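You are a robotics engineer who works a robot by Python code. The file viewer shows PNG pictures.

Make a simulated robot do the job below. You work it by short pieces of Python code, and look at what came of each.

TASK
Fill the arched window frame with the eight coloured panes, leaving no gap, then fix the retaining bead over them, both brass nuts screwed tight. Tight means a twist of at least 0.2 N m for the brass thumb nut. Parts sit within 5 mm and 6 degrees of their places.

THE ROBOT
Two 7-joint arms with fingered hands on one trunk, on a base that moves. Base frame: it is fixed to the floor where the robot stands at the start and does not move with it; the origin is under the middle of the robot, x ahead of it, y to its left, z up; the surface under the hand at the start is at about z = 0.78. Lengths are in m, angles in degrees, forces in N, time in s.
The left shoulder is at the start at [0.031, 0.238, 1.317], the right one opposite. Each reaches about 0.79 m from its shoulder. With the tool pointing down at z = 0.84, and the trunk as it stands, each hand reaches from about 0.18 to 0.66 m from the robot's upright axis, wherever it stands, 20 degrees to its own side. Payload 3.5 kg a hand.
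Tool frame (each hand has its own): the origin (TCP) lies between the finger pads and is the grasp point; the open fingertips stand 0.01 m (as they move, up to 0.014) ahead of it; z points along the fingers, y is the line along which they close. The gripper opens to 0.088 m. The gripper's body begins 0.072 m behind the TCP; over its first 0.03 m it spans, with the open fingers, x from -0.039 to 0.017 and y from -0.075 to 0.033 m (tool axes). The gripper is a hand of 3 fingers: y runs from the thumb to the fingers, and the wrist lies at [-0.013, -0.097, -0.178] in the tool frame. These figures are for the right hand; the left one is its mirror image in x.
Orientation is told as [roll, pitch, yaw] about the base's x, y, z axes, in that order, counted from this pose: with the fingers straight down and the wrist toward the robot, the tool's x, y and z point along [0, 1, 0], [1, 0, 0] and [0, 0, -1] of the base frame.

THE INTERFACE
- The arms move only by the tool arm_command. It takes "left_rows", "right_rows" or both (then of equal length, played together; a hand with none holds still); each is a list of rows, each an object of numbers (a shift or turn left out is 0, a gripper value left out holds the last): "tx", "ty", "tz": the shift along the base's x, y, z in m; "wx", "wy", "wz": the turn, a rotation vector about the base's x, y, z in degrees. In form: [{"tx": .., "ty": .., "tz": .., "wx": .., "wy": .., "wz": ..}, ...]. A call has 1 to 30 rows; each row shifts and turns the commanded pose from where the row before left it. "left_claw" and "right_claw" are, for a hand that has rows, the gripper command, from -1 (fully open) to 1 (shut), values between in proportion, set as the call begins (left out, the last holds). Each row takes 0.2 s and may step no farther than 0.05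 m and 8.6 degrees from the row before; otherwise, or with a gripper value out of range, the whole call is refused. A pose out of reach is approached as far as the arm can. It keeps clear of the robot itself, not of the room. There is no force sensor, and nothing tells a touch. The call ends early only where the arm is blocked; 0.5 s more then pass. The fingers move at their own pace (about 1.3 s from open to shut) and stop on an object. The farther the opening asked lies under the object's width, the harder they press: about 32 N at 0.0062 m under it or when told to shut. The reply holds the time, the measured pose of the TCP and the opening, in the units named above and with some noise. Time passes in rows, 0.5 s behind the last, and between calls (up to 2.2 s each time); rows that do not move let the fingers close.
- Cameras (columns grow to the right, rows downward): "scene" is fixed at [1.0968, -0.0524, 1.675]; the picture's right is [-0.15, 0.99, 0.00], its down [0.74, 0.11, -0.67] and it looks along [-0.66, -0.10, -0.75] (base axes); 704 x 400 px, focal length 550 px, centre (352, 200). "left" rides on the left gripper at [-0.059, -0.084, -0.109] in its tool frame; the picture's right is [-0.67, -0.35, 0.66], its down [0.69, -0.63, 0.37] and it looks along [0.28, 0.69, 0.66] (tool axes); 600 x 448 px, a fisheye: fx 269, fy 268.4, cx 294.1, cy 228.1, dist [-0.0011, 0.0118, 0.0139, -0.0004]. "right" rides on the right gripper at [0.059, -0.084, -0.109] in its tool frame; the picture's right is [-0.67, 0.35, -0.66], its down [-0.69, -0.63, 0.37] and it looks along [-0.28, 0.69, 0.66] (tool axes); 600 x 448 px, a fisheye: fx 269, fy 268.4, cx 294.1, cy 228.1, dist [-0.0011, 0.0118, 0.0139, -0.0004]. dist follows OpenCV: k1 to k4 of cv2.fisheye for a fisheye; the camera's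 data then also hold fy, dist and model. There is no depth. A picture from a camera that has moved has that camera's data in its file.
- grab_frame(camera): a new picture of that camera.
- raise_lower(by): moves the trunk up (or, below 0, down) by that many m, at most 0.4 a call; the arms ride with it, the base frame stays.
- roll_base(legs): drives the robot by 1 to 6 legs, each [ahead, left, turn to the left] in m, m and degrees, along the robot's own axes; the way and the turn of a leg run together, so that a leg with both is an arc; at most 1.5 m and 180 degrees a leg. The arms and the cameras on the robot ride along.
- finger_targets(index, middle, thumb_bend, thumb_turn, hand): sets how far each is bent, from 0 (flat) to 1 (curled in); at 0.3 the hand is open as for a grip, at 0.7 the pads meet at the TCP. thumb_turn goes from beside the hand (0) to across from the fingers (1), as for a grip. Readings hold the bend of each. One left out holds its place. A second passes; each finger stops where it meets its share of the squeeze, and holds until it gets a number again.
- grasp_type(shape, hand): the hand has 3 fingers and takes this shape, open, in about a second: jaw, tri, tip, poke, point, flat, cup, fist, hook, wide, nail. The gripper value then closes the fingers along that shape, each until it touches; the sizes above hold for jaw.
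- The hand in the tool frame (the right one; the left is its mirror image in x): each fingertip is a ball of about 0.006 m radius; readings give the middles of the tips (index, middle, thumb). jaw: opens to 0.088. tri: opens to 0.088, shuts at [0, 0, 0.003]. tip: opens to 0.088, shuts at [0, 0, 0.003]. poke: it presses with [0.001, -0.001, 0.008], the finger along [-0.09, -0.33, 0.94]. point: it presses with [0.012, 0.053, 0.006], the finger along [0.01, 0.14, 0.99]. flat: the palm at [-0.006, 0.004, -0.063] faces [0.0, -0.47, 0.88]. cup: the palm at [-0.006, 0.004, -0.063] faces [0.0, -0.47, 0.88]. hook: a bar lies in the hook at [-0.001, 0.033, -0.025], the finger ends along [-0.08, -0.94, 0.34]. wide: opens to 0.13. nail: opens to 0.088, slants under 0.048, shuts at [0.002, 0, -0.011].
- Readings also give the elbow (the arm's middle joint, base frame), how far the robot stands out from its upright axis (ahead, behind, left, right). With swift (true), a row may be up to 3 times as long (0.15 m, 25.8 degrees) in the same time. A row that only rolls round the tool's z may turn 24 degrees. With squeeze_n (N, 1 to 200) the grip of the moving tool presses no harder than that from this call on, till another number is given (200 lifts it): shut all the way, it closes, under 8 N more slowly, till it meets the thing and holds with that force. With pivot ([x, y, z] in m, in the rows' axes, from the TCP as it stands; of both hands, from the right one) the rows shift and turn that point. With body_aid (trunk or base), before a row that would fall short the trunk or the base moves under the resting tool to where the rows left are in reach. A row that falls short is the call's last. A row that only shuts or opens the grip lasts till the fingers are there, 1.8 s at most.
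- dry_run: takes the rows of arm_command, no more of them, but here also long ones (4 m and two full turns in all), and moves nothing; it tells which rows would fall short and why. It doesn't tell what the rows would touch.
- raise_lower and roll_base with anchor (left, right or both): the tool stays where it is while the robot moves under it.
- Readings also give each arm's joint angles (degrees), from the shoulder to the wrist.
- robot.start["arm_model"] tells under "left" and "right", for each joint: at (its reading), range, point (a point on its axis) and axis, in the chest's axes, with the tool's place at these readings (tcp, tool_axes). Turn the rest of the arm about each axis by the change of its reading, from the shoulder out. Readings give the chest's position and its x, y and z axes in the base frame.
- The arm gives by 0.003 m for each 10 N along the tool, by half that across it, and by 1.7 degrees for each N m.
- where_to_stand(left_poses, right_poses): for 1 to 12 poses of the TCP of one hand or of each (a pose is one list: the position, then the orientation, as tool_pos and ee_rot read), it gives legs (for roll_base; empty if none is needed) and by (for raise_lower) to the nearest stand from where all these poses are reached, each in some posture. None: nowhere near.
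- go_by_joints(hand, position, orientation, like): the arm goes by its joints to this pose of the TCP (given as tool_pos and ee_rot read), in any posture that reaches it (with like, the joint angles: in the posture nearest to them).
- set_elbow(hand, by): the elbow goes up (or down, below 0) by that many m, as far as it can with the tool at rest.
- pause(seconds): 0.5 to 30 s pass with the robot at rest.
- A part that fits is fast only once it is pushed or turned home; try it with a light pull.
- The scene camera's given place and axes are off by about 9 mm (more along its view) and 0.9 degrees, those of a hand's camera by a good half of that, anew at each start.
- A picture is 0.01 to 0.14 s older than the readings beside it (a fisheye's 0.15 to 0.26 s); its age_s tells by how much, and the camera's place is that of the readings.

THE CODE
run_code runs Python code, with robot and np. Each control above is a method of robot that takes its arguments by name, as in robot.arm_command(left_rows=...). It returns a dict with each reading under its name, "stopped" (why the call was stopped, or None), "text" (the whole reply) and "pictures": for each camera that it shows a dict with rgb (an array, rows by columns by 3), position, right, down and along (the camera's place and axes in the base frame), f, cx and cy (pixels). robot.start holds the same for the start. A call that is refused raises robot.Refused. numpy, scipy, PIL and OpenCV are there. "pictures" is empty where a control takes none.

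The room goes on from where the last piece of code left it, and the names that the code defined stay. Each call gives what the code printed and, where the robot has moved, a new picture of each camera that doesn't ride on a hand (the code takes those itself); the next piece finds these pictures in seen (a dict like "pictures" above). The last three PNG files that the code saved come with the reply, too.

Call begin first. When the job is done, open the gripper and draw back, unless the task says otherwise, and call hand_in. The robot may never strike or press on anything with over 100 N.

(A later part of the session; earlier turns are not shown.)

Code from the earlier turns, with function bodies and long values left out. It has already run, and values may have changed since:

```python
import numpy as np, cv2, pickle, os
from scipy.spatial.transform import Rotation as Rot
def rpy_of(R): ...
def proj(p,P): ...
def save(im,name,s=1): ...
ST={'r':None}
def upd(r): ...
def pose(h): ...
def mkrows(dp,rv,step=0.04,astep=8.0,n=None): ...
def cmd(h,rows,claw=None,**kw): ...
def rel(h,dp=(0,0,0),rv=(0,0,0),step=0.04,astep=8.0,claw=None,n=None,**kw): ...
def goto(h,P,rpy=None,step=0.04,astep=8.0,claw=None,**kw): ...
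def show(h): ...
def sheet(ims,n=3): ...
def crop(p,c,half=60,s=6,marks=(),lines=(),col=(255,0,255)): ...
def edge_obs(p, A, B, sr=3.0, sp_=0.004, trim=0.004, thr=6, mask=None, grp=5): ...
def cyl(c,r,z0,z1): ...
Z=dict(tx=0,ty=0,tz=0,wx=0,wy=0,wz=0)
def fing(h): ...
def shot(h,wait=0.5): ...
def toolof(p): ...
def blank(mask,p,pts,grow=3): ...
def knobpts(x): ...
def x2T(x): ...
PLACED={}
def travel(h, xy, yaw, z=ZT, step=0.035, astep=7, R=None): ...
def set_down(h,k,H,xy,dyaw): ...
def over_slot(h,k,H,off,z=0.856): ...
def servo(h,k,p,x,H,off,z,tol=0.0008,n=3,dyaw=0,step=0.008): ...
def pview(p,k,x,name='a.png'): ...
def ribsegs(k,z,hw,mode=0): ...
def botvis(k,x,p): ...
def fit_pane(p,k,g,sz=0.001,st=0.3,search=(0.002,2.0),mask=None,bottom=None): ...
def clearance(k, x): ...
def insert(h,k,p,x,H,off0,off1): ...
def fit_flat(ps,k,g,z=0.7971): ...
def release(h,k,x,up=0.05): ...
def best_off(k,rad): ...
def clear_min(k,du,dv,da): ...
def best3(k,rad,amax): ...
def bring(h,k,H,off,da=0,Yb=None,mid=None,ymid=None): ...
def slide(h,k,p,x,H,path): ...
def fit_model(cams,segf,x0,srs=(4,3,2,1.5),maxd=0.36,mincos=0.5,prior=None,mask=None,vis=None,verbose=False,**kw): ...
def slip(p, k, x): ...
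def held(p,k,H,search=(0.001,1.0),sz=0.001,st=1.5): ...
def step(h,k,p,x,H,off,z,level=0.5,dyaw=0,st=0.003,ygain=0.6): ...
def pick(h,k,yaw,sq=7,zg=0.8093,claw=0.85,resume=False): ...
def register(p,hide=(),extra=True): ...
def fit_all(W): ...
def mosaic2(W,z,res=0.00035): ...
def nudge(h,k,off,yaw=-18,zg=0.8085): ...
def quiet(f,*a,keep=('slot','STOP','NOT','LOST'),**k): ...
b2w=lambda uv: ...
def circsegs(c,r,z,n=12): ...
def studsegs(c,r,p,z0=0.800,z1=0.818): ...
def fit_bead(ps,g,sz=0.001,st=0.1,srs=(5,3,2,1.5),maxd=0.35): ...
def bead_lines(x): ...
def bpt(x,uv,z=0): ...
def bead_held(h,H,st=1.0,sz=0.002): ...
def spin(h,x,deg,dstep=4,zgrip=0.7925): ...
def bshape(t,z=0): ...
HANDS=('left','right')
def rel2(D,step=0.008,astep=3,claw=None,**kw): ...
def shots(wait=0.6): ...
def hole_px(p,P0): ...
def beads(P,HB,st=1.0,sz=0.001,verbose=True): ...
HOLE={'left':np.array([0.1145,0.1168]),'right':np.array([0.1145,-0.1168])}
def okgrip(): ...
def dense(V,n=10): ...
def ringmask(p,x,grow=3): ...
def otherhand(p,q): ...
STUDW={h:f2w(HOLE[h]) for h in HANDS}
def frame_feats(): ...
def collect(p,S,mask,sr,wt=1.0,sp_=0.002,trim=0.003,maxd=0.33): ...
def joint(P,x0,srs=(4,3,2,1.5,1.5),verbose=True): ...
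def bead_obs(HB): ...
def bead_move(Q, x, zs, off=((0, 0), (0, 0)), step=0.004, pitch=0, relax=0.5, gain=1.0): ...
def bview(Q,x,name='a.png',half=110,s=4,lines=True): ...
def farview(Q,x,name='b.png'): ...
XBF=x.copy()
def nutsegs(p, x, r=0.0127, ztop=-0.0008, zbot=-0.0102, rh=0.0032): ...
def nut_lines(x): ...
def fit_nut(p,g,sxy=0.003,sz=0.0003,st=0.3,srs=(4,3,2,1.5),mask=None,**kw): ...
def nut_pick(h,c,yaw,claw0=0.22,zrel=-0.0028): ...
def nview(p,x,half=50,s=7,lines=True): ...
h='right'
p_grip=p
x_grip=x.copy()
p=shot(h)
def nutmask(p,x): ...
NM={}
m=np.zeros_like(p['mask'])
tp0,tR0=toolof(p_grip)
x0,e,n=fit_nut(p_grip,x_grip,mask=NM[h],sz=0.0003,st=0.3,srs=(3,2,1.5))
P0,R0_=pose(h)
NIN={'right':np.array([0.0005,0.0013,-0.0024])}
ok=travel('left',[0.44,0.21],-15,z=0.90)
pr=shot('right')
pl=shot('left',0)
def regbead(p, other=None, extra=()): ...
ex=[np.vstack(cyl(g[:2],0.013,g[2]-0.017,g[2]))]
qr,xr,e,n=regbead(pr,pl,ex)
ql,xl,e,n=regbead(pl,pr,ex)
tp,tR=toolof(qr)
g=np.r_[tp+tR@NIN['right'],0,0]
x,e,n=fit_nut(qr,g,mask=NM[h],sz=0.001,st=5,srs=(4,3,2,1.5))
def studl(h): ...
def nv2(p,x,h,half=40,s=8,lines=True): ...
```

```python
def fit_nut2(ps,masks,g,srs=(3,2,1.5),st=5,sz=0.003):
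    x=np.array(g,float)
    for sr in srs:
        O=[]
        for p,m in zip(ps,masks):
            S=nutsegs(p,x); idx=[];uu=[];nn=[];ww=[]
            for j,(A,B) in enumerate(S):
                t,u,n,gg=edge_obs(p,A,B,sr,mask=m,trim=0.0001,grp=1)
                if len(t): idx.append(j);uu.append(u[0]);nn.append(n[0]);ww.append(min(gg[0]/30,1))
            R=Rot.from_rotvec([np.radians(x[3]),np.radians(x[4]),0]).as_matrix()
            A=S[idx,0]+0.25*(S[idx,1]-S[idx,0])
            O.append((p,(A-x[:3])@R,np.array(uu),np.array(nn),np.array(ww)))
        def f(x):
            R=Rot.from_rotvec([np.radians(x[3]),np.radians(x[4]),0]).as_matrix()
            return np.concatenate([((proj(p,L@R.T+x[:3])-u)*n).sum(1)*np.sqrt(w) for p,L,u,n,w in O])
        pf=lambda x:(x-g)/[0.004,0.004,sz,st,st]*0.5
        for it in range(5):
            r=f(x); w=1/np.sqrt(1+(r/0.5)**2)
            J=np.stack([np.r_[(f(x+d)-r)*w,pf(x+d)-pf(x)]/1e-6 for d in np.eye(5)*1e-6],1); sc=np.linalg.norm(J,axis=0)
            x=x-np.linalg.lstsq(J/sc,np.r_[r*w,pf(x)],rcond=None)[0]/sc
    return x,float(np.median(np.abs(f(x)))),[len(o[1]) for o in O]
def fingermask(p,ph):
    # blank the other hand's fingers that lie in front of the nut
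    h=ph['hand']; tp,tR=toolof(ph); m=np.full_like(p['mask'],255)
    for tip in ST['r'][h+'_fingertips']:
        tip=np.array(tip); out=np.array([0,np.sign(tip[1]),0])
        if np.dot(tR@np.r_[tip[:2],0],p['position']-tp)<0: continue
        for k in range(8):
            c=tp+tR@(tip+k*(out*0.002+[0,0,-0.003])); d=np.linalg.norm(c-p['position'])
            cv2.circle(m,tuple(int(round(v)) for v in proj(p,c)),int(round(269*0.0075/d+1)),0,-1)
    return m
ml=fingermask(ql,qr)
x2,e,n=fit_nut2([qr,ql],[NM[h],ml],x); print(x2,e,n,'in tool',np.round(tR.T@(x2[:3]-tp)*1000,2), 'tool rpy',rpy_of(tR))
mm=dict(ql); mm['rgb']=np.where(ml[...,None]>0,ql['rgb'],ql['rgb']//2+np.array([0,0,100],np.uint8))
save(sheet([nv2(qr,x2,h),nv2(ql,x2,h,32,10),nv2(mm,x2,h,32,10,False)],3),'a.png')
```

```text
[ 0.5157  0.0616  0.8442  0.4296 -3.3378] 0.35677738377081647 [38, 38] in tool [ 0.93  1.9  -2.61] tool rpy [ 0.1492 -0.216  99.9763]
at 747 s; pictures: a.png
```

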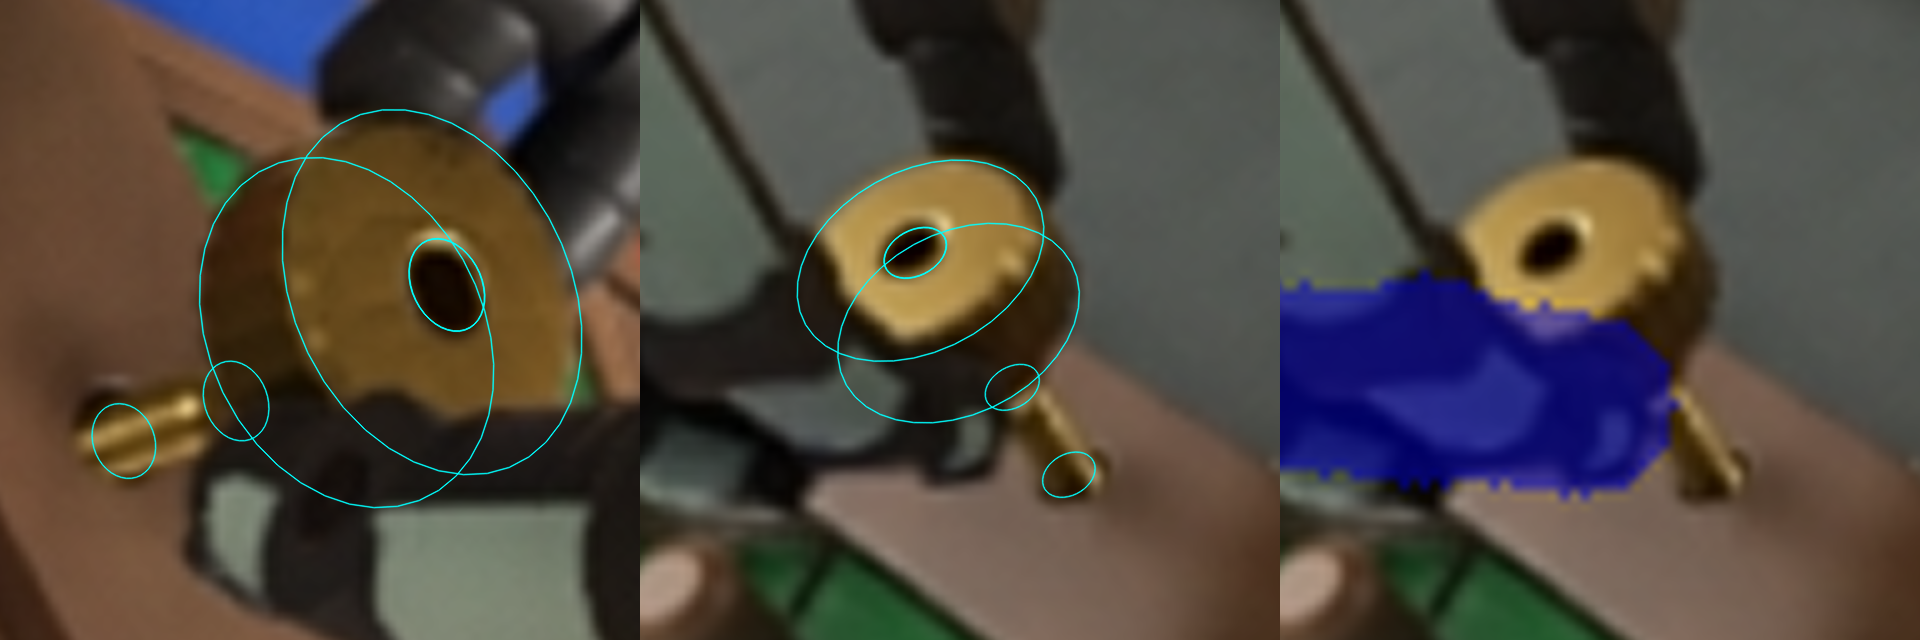

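```python
_nutsegs=nutsegs
for r_ in (0.0127,0.0124,0.0121,0.0118):
    for zb in (-0.0102,-0.0095):
        nutsegs=lambda p,x,r_=r_,zb=zb:_nutsegs(p,x,r=r_,ztop=-0.0005,zbot=zb,rh=0.0032)
        x3,e,n=fit_nut2([qr,ql],[NM[h],ml],x2); 
        x4,e4,n4=fit_nut2([p_grip],[NM[h]],x0,st=0.2,sz=0.0003)
        print(r_,zb,np.round(x3,4),round(e,2),'in tool',np.round(tR.T@(x3[:3]-tp)*1000,2),'| tray',np.round(tR0.T@(x4[:3]-tp0)*1000,2),round(e4,2))
nutsegs=_nutsegs
c=(300,274)
save(np.hstack([crop(p_grip,c,36,9),crop(pr,c,36,9)]),'a.png')
```

```text
0.0127 -0.0102 [ 0.5158  0.0617  0.844   0.4763 -2.6123] 0.37 in tool [ 0.77  1.97 -2.41] | tray [ 0.42  1.69 -2.  ] 0.35
0.0127 -0.0095 [ 0.5156  0.0616  0.844  -0.4787 -2.4641] 0.4 in tool [ 1.    1.9  -2.43] | tray [ 0.68  1.63 -2.09] 0.32
0.0124 -0.0102 [ 0.5155  0.0614  0.8443 -0.3831 -1.4288] 0.3 in tool [ 1.13  1.74 -2.75] | tray [ 0.6   1.67 -2.11] 0.25
0.0124 -0.0095 [ 0.5153  0.0614  0.8443 -0.128  -1.8161] 0.32 in tool [ 1.34  1.7  -2.71] | tray [ 0.89  1.48 -2.28] 0.26
0.0121 -0.0102 [ 0.5152  0.0613  0.8444  0.3458 -2.4196] 0.32 in tool [ 1.42  1.69 -2.89] | tray [ 0.8   1.59 -2.32] 0.27
0.0121 -0.0095 [ 0.5151  0.0613  0.8445  0.0591 -1.2822] 0.35 in tool [ 1.55  1.64 -2.97] | tray [ 0.87  1.56 -2.38] 0.3
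0.0118 -0.0102 [ 0.5152  0.0612  0.8445  0.8002 -3.7928] 0.43 in tool [ 1.45  1.56 -2.96] | tray [ 0.87  1.56 -2.5 ] 0.37
0.0118 -0.0095 [ 0.5152  0.0612  0.8445  0.2601 -3.9657] 0.38 in tool [ 1.5   1.61 -2.95] | tray [ 0.67  1.65 -2.39] 0.32
at 747 s; pictures: a.png
```

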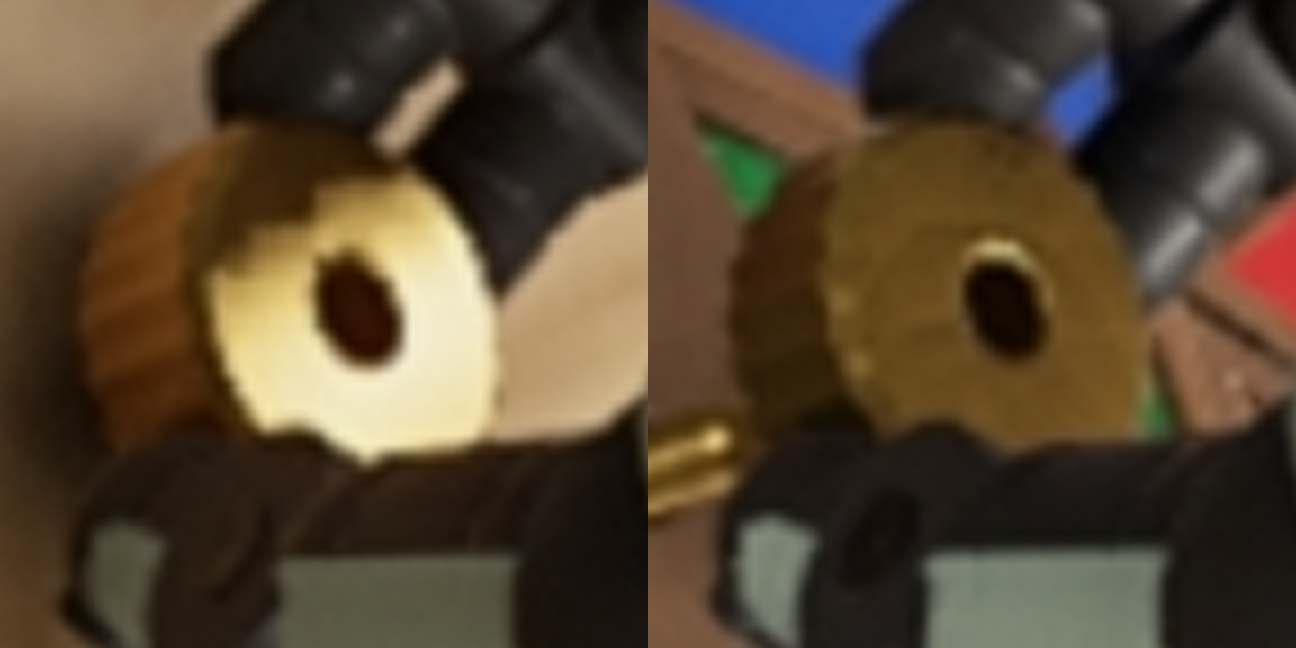

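```python
nutsegs=lambda p,x:_nutsegs(p,x,r=0.0124,ztop=-0.0005,zbot=-0.0102,rh=0.0032)
def nut_lines(x):
    R=Rot.from_rotvec([np.radians(x[3]),np.radians(x[4]),0]).as_matrix()
    return [L@R.T+x[:3] for L in cyl((0,0),0.0124,-0.0102,-0.0005)+cyl((0,0),0.0032,0,0)]
NIN['right']=np.array([0.0011,0.0017,-0.0027])
STUD={k:bpt(XBF,HOLE[k])[:2] for k in HANDS}
def look(h,sd=None,both=True,g=None,name='a.png',st=2):
    sd=sd or h; o='left' if h=='right' else 'right'
    p=shot(h); po=shot(o,0)
    tp,tR=toolof(p); g0=np.r_[tp+tR@NIN[h],0,0] if g is None else np.array(g,float)
    ex=[np.vstack(cyl(g0[:2],0.013,g0[2]-0.017,g0[2]))]
    q,xb,e,n=regbead(p,po,ex); tp,tR=toolof(q)
    if g is None: g0=np.r_[tp+tR@NIN[h],0,0]
    ps=[q]; ms=[NM[h]]; s='reg %s e%.2f n%d'%(np.round((bpt(xb,HOLE[sd])-bpt(XBF,HOLE[sd]))*1000,1),e,n)
    if both:
        qo,xo,e,n=regbead(po,p,ex); ps.append(qo); ms.append(fingermask(qo,q)); s+=' | %s e%.2f n%d'%(np.round((bpt(xo,HOLE[sd])-bpt(XBF,HOLE[sd]))*1000,1),e,n)
    x,e,n=fit_nut2(ps,ms,g0,srs=(4,3,2,1.5),st=st,sz=0.003 if both else 0.0005)
    print(s); print(' nut-stud',np.round((x[:2]-STUD[sd])*1000,2),'top %.4f'%x[2],'tilt',np.round(x[3:],1),'e %.2f'%e,n,'in tool',np.round(tR.T@(x[:3]-tp)*1000,2),'tcp z %.4f'%tp[2],'rpy',np.round(rpy_of(tR),1),'w',ST['r'][h+'_gripper_width'])
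    ims=[nv2(q,x,sd,40,7),nv2(q,x,sd,40,7,False)]
    if both: ims+=[nv2(qo,x,sd,28,10),nv2(qo,x,sd,28,10,False)]
    L=dict(ps=ps,x=x,tp=tp,tR=tR,im=sheet(ims,2))
    if name: save(L['im'],name)
    return L
rel(h,np.r_[STUD[h]-[0.5156,0.0614],-0.003],step=0.003)
L=look(h)
```

```text
reg [ 0.8 -0.1  1.2] e0.09 n554 | [ 0.1 -0.5  0.7] e0.06 n383
 nut-stud [0.13 0.26] top 0.8428 tilt [-0.3 -0.8] e 0.29 [38, 41] in tool [ 0.92  1.81 -2.55] tcp z 0.8403 rpy [  0.2  -0.2 100. ] w 0.0206
at 748 s; pictures: scene, a.png
```

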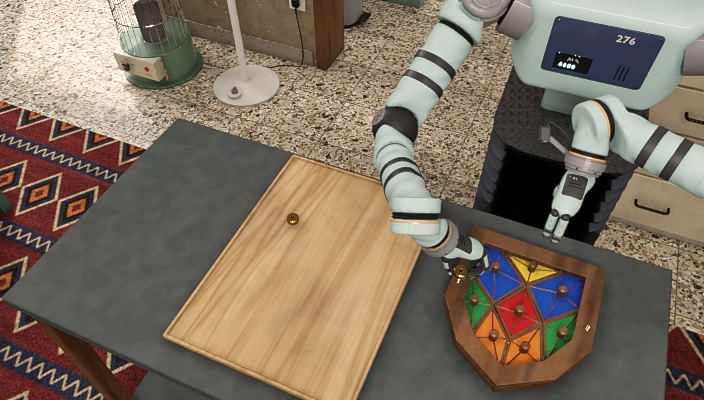

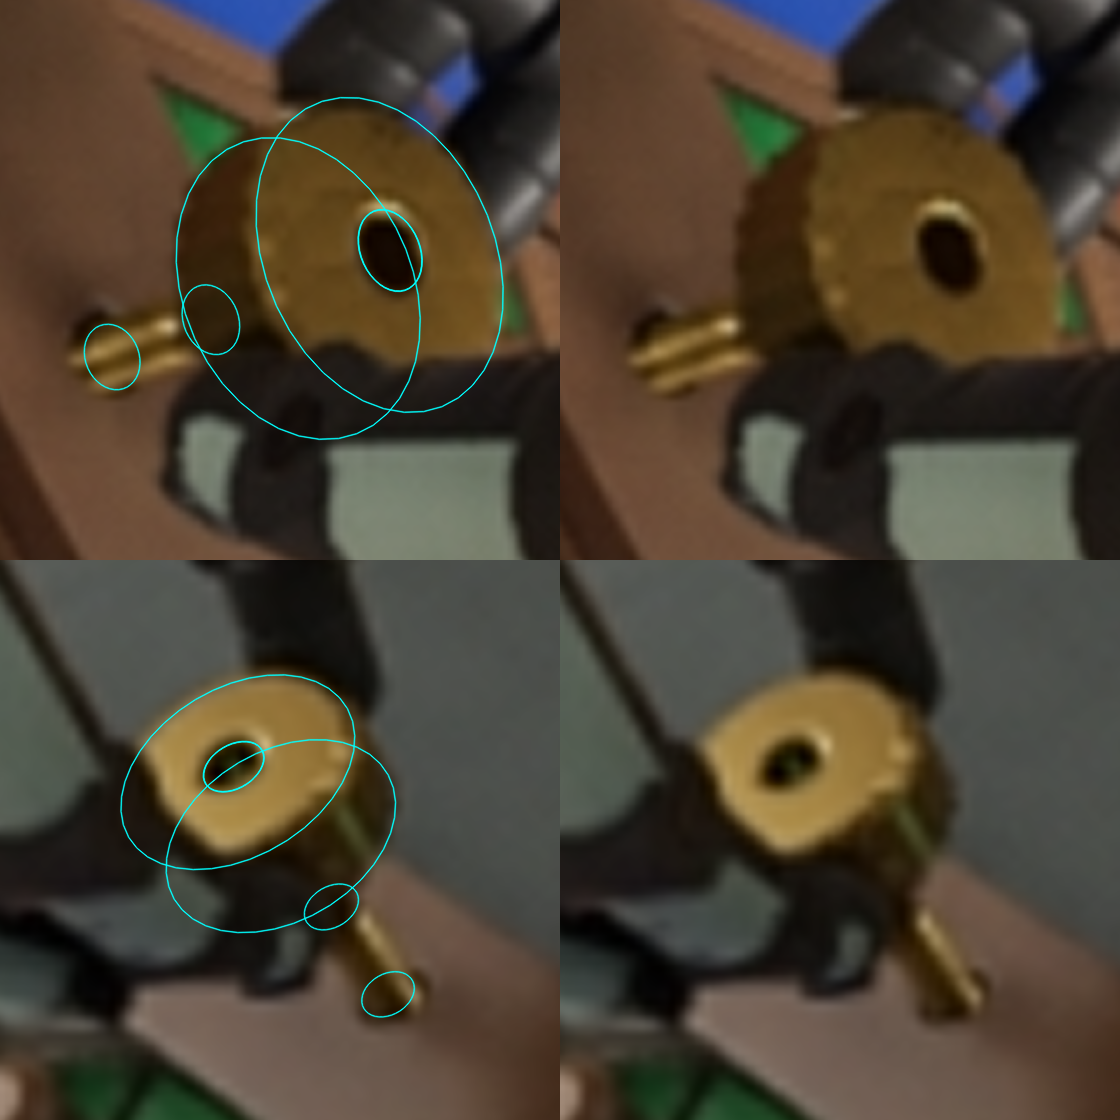

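```python
for i in range(4):
    rel(h,np.r_[(STUD[h]-L['x'][:2])*0.6,-0.002],step=0.002)
    z0=L['x'][2]; L=look(h); fing(h)
    loc=L['tR'].T@(L['x'][:3]-L['tp'])
    if loc[2]<NIN[h][2]-0.0007: print('pushed up in hand'); break
```

```text
reg [0.8 0.5 1. ] e0.11 n550 | [-0.1 -0.6  0.7] e0.07 n383
 nut-stud [ 0.13 -1.  ] top 0.8409 tilt [-0.4 -1. ] e 0.32 [38, 39] in tool [ 0.87  1.96 -2.37] tcp z 0.8385 rpy [  0.1  -0.2 100. ] w 0.0202
right w 0.0202 [[0.0082, 0.0159, 0.0028], [-0.0082, 0.0161, 0.0026], [0.0001, -0.0143, 0.0019]] [0.61, 0.61, 0.62, 1.0]
reg [0.9 0.8 1.3] e0.10 n551 | [ 0.2 -0.3  0.7] e0.06 n377
 nut-stud [ 1.16 -0.2 ] top 0.8376 tilt [-2.6 -0.1] e 0.33 [37, 39] in tool [ 0.74  1.93 -1.9 ] tcp z 0.8356 rpy [  0.2  -0.2 100. ] w 0.0198
right w 0.0198 [[0.0078, 0.0161, 0.0029], [-0.0082, 0.0161, 0.0026], [0.0004, -0.0161, 0.0017]] [0.61, 0.61, 0.61, 1.0]
reg [0.1 0.8 0.7] e0.10 n555 | [ 0.3 -0.3  0.7] e0.06 n370
 nut-stud [-0.07  0.62] top 0.8363 tilt [-2.6 -0.6] e 0.36 [38, 39] in tool [ 0.78  1.83 -2.06] tcp z 0.8342 rpy [  0.2  -0.2 100. ] w 0.0196
right w 0.0196 [[0.0078, 0.0161, 0.0029], [-0.0079, 0.0148, 0.0031], [0.0004, -0.0161, 0.0017]] [0.61, 0.61, 0.61, 1.0]
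reg [0.7 0.5 1. ] e0.11 n548 | [ 0.2 -0.3  0.7] e0.06 n373
 nut-stud [ 0.49 -0.16] top 0.8346 tilt [-0.5  0.2] e 0.37 [38, 39] in tool [ 0.27  1.68 -2.05] tcp z 0.8325 rpy [  0.2  -0.2 100. ] w 0.0196
right w 0.0196 [[0.0078, 0.0161, 0.0029], [-0.0079, 0.0148, 0.0031], [0.0004, -0.0161, 0.0017]] [0.61, 0.61, 0.61, 1.0]
at 753 s; pictures: scene, a.png
```

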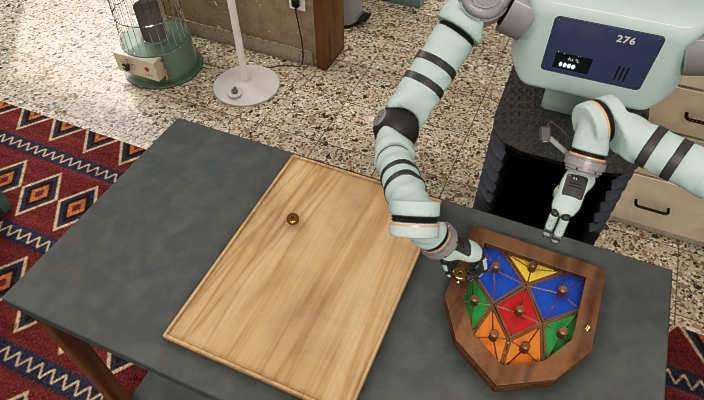

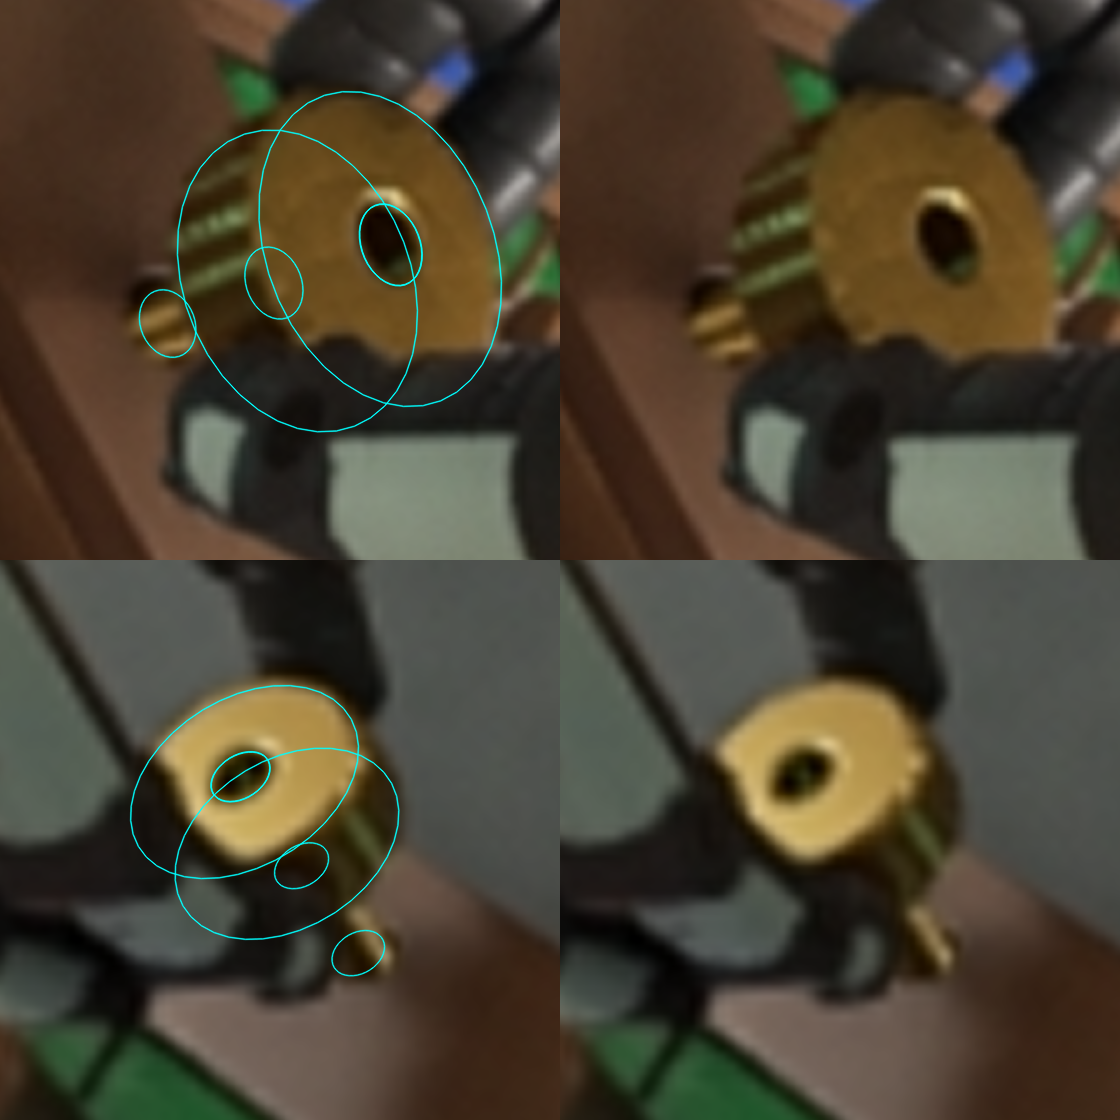

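```python
for i in range(3):
    rel(h,np.r_[(STUD[h]-L['x'][:2])*0.3,-0.0012],step=0.002)
    z0=L['x'][2]; L=look(h); fing(h)
    loc=L['tR'].T@(L['x'][:3]-L['tp'])
    if loc[2]<-0.003 or z0-L['x'][2]<0.0004: print('stopped'); break
```

```text
reg [0.9 0.6 1.1] e0.10 n549 | [ 0.2 -0.6  0.8] e0.06 n367
 nut-stud [-0.12  0.  ] top 0.8331 tilt [-2.2 -0.1] e 0.32 [37, 39] in tool [ 0.7   1.74 -2.07] tcp z 0.8311 rpy [  0.2  -0.2 100. ] w 0.0196
right w 0.0196 [[0.0078, 0.0161, 0.0029], [-0.0081, 0.0157, 0.0032], [0.0004, -0.0161, 0.0017]] [0.61, 0.61, 0.61, 1.0]
reg [-0.1  0.9  0.7] e0.09 n543 | [ 0.1 -0.5  0.8] e0.06 n366
 nut-stud [-0.31 -0.01] top 0.8320 tilt [-1.5 -0.9] e 0.30 [35, 40] in tool [ 0.8   2.17 -2.09] tcp z 0.8299 rpy [  0.2  -0.2 100. ] w 0.0196
right w 0.0196 [[0.0078, 0.0161, 0.0029], [-0.0081, 0.0157, 0.0032], [0.0004, -0.0161, 0.0017]] [0.6, 0.61, 0.61, 1.0]
reg [0.9 0.3 1.1] e0.10 n536 | [ 0.2 -0.6  0.9] e0.06 n366
 nut-stud [-0.03  0.19] top 0.8314 tilt [-2.2 -0.1] e 0.38 [36, 39] in tool [ 0.9   1.96 -2.13] tcp z 0.8293 rpy [  0.2  -0.2 100. ] w 0.0196
right w 0.0196 [[0.0078, 0.0161, 0.0029], [-0.0081, 0.0157, 0.0032], [0.0004, -0.0161, 0.0017]] [0.6, 0.61, 0.61, 1.0]
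at 756 s; pictures: scene, a.png
```

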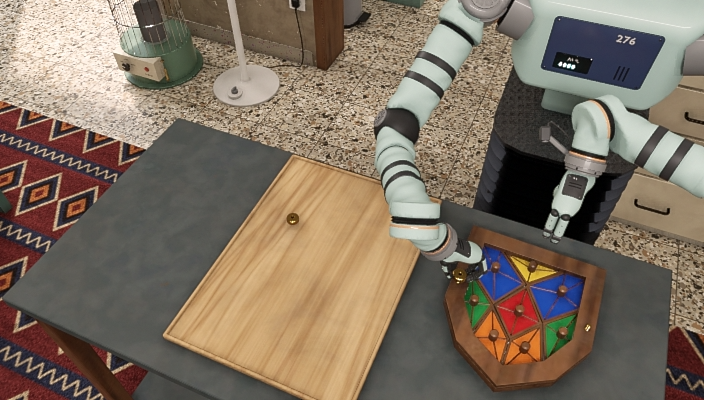

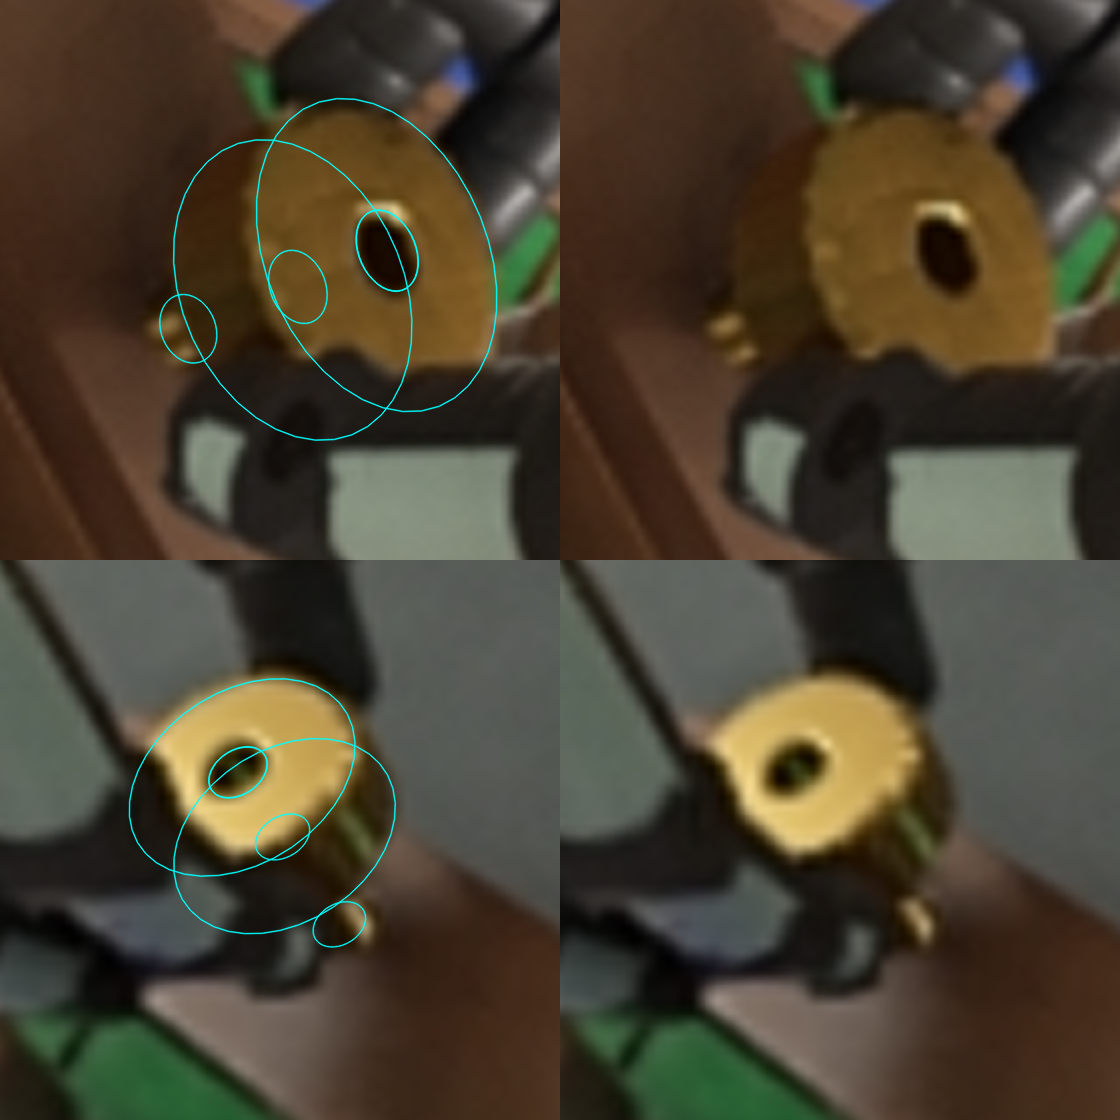

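```python
for i in range(2):
    rel(h,np.r_[(STUD[h]-L['x'][:2])*0.3,-0.0012],step=0.002)
    z0=L['x'][2]; L=look(h); fing(h)
    loc=L['tR'].T@(L['x'][:3]-L['tp'])
    if loc[2]<-0.003 or z0-L['x'][2]<0.0004: print('stopped'); break
```

```text
reg [ 1.2 -0.3  0.9] e0.09 n535 | [ 0.2 -0.6  0.7] e0.06 n362
 nut-stud [0.05 0.24] top 0.8298 tilt [-2.7  0.4] e 0.31 [33, 40] in tool [ 0.76  1.88 -2.06] tcp z 0.8277 rpy [  0.2  -0.2 100. ] w 0.0196
right w 0.0196 [[0.0078, 0.0161, 0.0029], [-0.0081, 0.0157, 0.0032], [0.0004, -0.0161, 0.0017]] [0.6, 0.61, 0.61, 1.0]
reg [0.7 0.6 0.6] e0.10 n530 | [ 0.3 -0.5  0.6] e0.05 n358
 nut-stud [-0.12  0.25] top 0.8279 tilt [-0.9  0.3] e 0.27 [36, 40] in tool [ 0.7   1.58 -1.53] tcp z 0.8264 rpy [  0.2  -0.2 100. ] w 0.0184
right w 0.0184 [[0.0078, 0.0161, 0.0029], [-0.0082, 0.0158, 0.0038], [0.0002, -0.0161, 0.0027]] [0.61, 0.61, 0.63, 1.0]
at 758 s; pictures: scene, a.png
```

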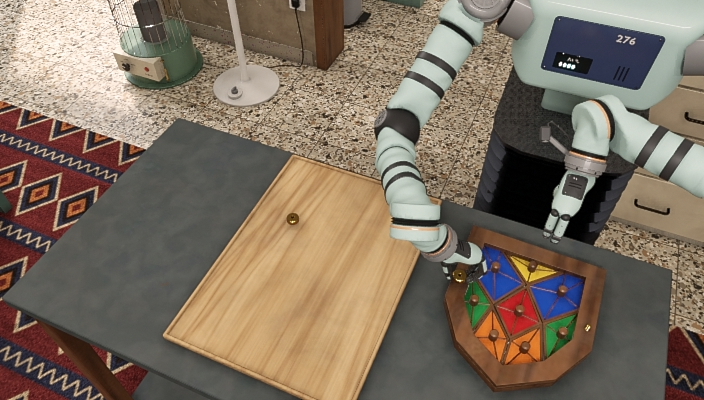

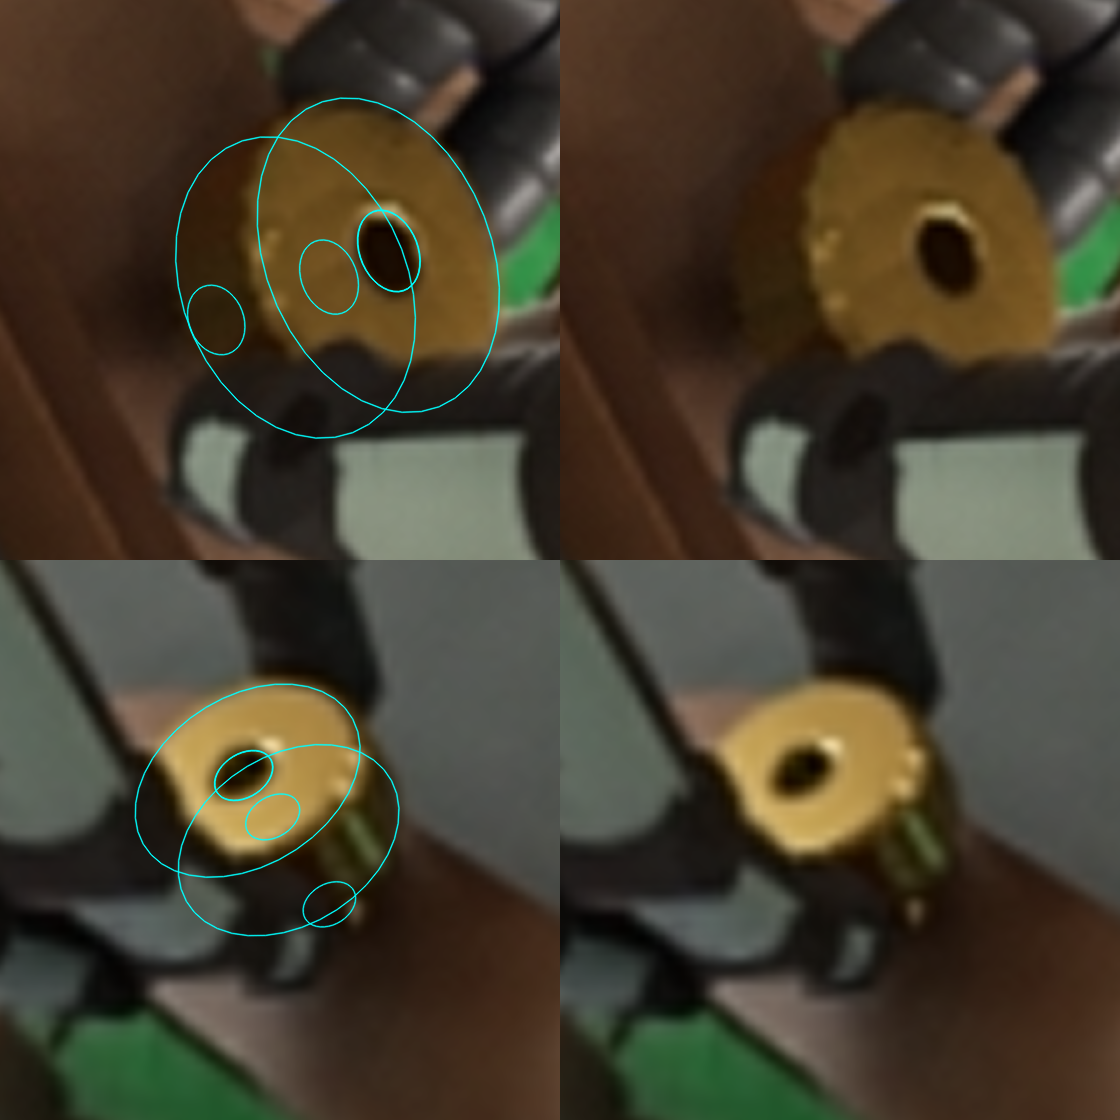

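```python
for i in range(3):
    rel(h,np.r_[(STUD[h]-L['x'][:2])*0.3,-0.001],step=0.002)
    z0=L['x'][2]; L=look(h); fing(h)
    loc=L['tR'].T@(L['x'][:3]-L['tp'])
    if loc[2]<-0.003 or z0-L['x'][2]<0.0003: print('stopped'); break
```

```text
reg [0.7 0.8 1.1] e0.09 n529 | [ 0.2 -0.6  0.6] e0.05 n358
 nut-stud [0.05 0.4 ] top 0.8272 tilt [-1.1  1.6] e 0.34 [33, 39] in tool [ 0.55  1.73 -1.87] tcp z 0.8254 rpy [  0.2  -0.2 100. ] w 0.019
right w 0.019 [[0.0078, 0.0161, 0.0029], [-0.0082, 0.0158, 0.0038], [0.0002, -0.0164, 0.0035]] [0.61, 0.61, 0.62, 1.0]
reg [0.7 0.2 1.6] e0.11 n539 | [ 0.2 -0.6  0.9] e0.06 n360
 nut-stud [-0.04  0.28] top 0.8272 tilt [-0.6  0.8] e 0.32 [34, 39] in tool [ 0.68  1.9  -2.31] tcp z 0.8249 rpy [  0.1  -0.2 100. ] w 0.0184
right w 0.0184 [[0.0078, 0.0161, 0.0029], [-0.0074, 0.0151, 0.0027], [-0.0005, -0.0149, 0.0031]] [0.6, 0.62, 0.63, 1.0]
stopped
at 760 s; pictures: scene, a.png
```

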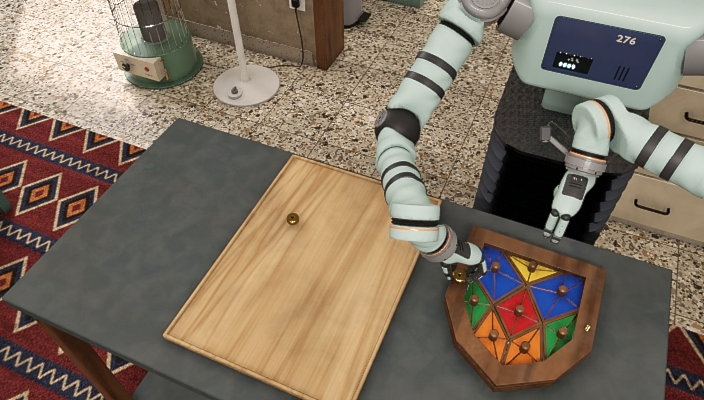

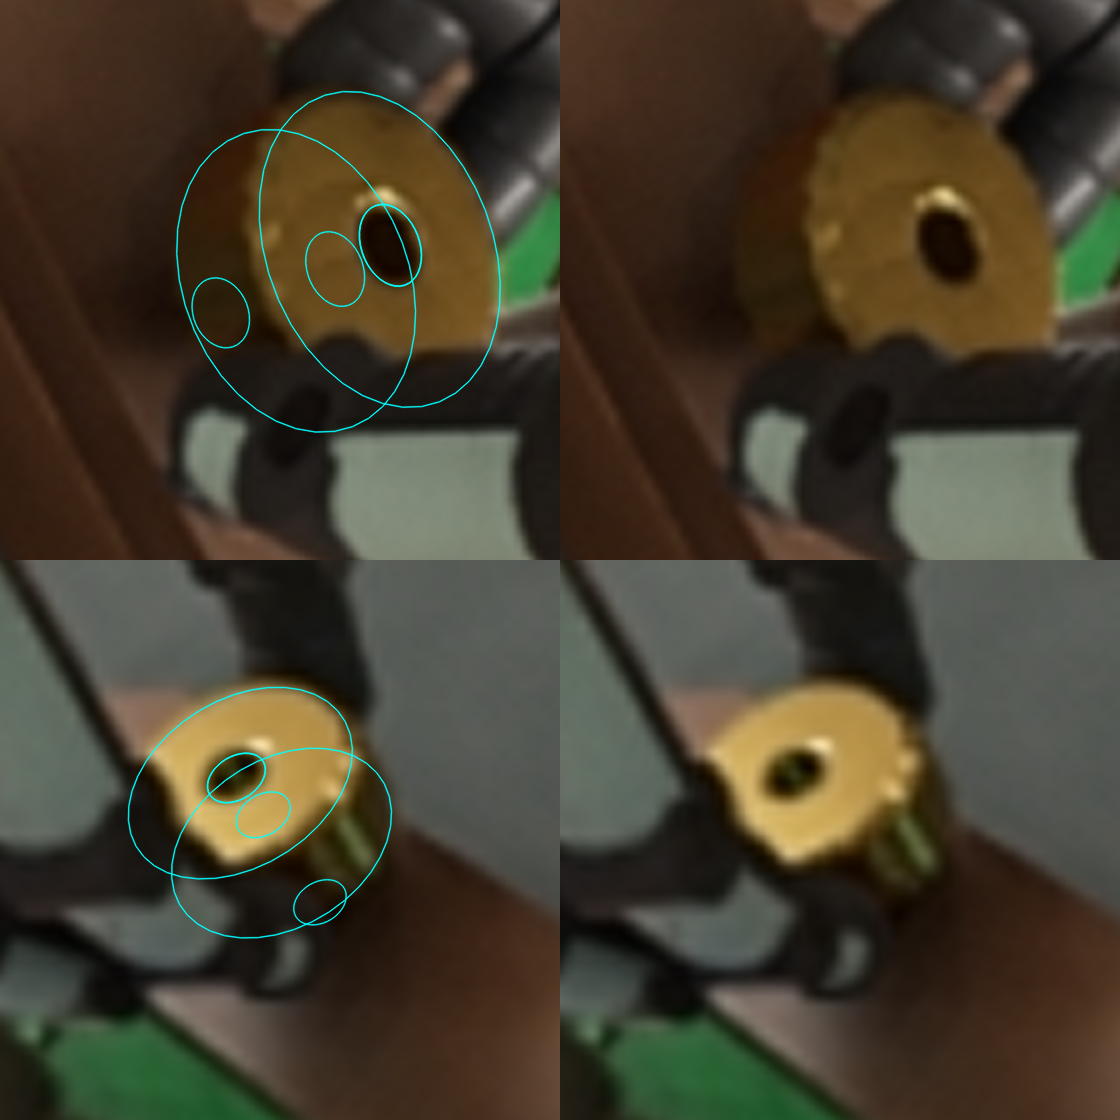

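```python
rel(h,[0,0,-0.001]); L=look(h,name=None); fing(h)
def turn(h,ang,L,dz=0.0,astep=8,sd=None,claw=None,**kw):
    sd=sd or h
    piv=[float(v) for v in np.r_[STUD[sd]-L['tp'][:2],0]]
    n=int(np.ceil(abs(ang)/astep)); assert n<=30
    return cmd(h,mkrows([0,0,dz],[0,0,ang],n=n),claw,pivot=piv,**kw)
turn(h,-80,L,dz=-0.0004,astep=6)
L=look(h); fing(h); show(h)
```

```text
reg [-0.3 -0.1  0.7] e0.10 n534 | [ 0.3 -0.4  0.7] e0.06 n355
 nut-stud [0.15 0.31] top 0.8272 tilt [0.4 0.2] e 0.39 [35, 40] in tool [ 0.65  1.63 -2.66] tcp z 0.8246 rpy [  0.1  -0.2 100. ] w 0.0188
right w 0.0188 [[0.0078, 0.0161, 0.0029], [-0.0074, 0.0151, 0.0027], [-0.0001, -0.0159, 0.0019]] [0.61, 0.62, 0.62, 1.0]
reg [1.6 0.7 0.7] e0.14 n504 | [ 0.  -0.5  1. ] e0.05 n369
 nut-stud [0.3  0.15] top 0.8267 tilt [0.5 0.5] e 0.27 [38, 47] in tool [ 1.25  2.59 -2.23] tcp z 0.8245 rpy [-0.3  0.3 20.2] w 0.02
right w 0.02 [[0.0078, 0.0161, 0.0029], [-0.0084, 0.0143, 0.0031], [0.0, -0.015, 0.003]] [0.61, 0.62, 0.62, 1.0]
right [0.517, 0.0587, 0.8256] [-0.2, 0.2, 20.2] w 0.02 q [32.6, 20.4, -15.5, 109.6, 61.9, -103.4, 33.0] elb [0.1862, -0.0646, 0.8669] t 765.2
at 765 s; pictures: scene, a.png
```

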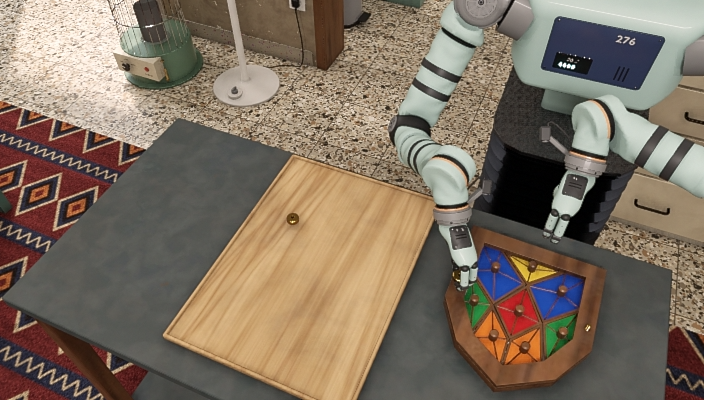

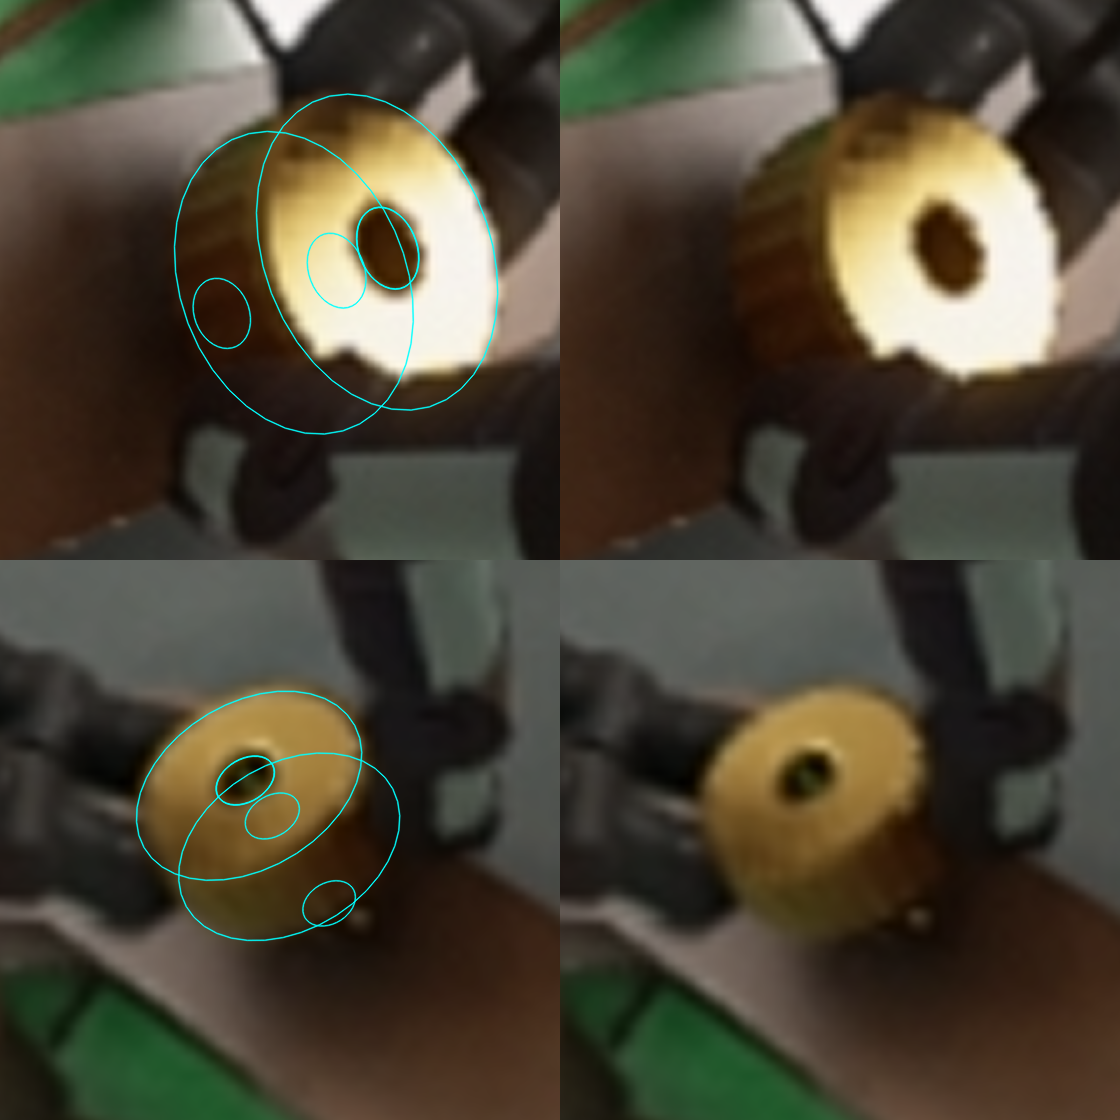

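```python
NIN['right']=np.array([0.0006,0.0016,-0.0026])
print(robot.dry_run(right_rows=mkrows([0,0,0],[0,0,150],n=19))['text'][:200])
cmd(h,[Z],0.22); L=look(h,name='a.png'); fing(h)
turn(h,150,L); show(h)
gN=np.r_[STUD[h],L['x'][2],0,0]
L=look(h,g=gN,name='b.png',st=0.5)
```

```text
every row is in reach
right fingertips at the last pose, as now bent (base frame): [[0.499, 0.054, 0.822], [0.503, 0.068, 0.822], [0.531, 0.055, 0.822]]
reg [1.2 1.6 1.8] e0.15 n501 | [ 0.  -0.6  0.9] e0.06 n365
 nut-stud [-0.84  0.33] top 0.8276 tilt [1.6 0.2] e 0.29 [40, 50] in tool [ 1.61  1.7  -4.42] tcp z 0.8232 rpy [-0.2  0.2 20.2] w 0.0329
right w 0.0329 [[0.0064, 0.0225, 0.0028], [-0.0079, 0.0234, 0.0032], [-0.0002, -0.0239, 0.0029]] [0.55, 0.55, 0.55, 1.0]
right [0.5202, 0.0608, 0.825] [-0.2, -0.2, 169.9] w 0.0337 q [78.0, 23.4, -60.7, 49.6, 155.6, -151.7, -77.9] elb [0.348, -0.0414, 1.0389] t 771.0
reg [ 0.4 -0.   1. ] e0.12 n290 | [-0.  -0.5  0.9] e0.06 n375
 nut-stud [-0.44 -0.19] top 0.8270 tilt [-0.2 -0.2] e 0.31 [39, 31] in tool [ 2.22  3.01 -3.03] tcp z 0.8240 rpy [ -0.1  -0.4 170.1] w 0.0337
at 771 s; pictures: scene, a.png, b.png
```

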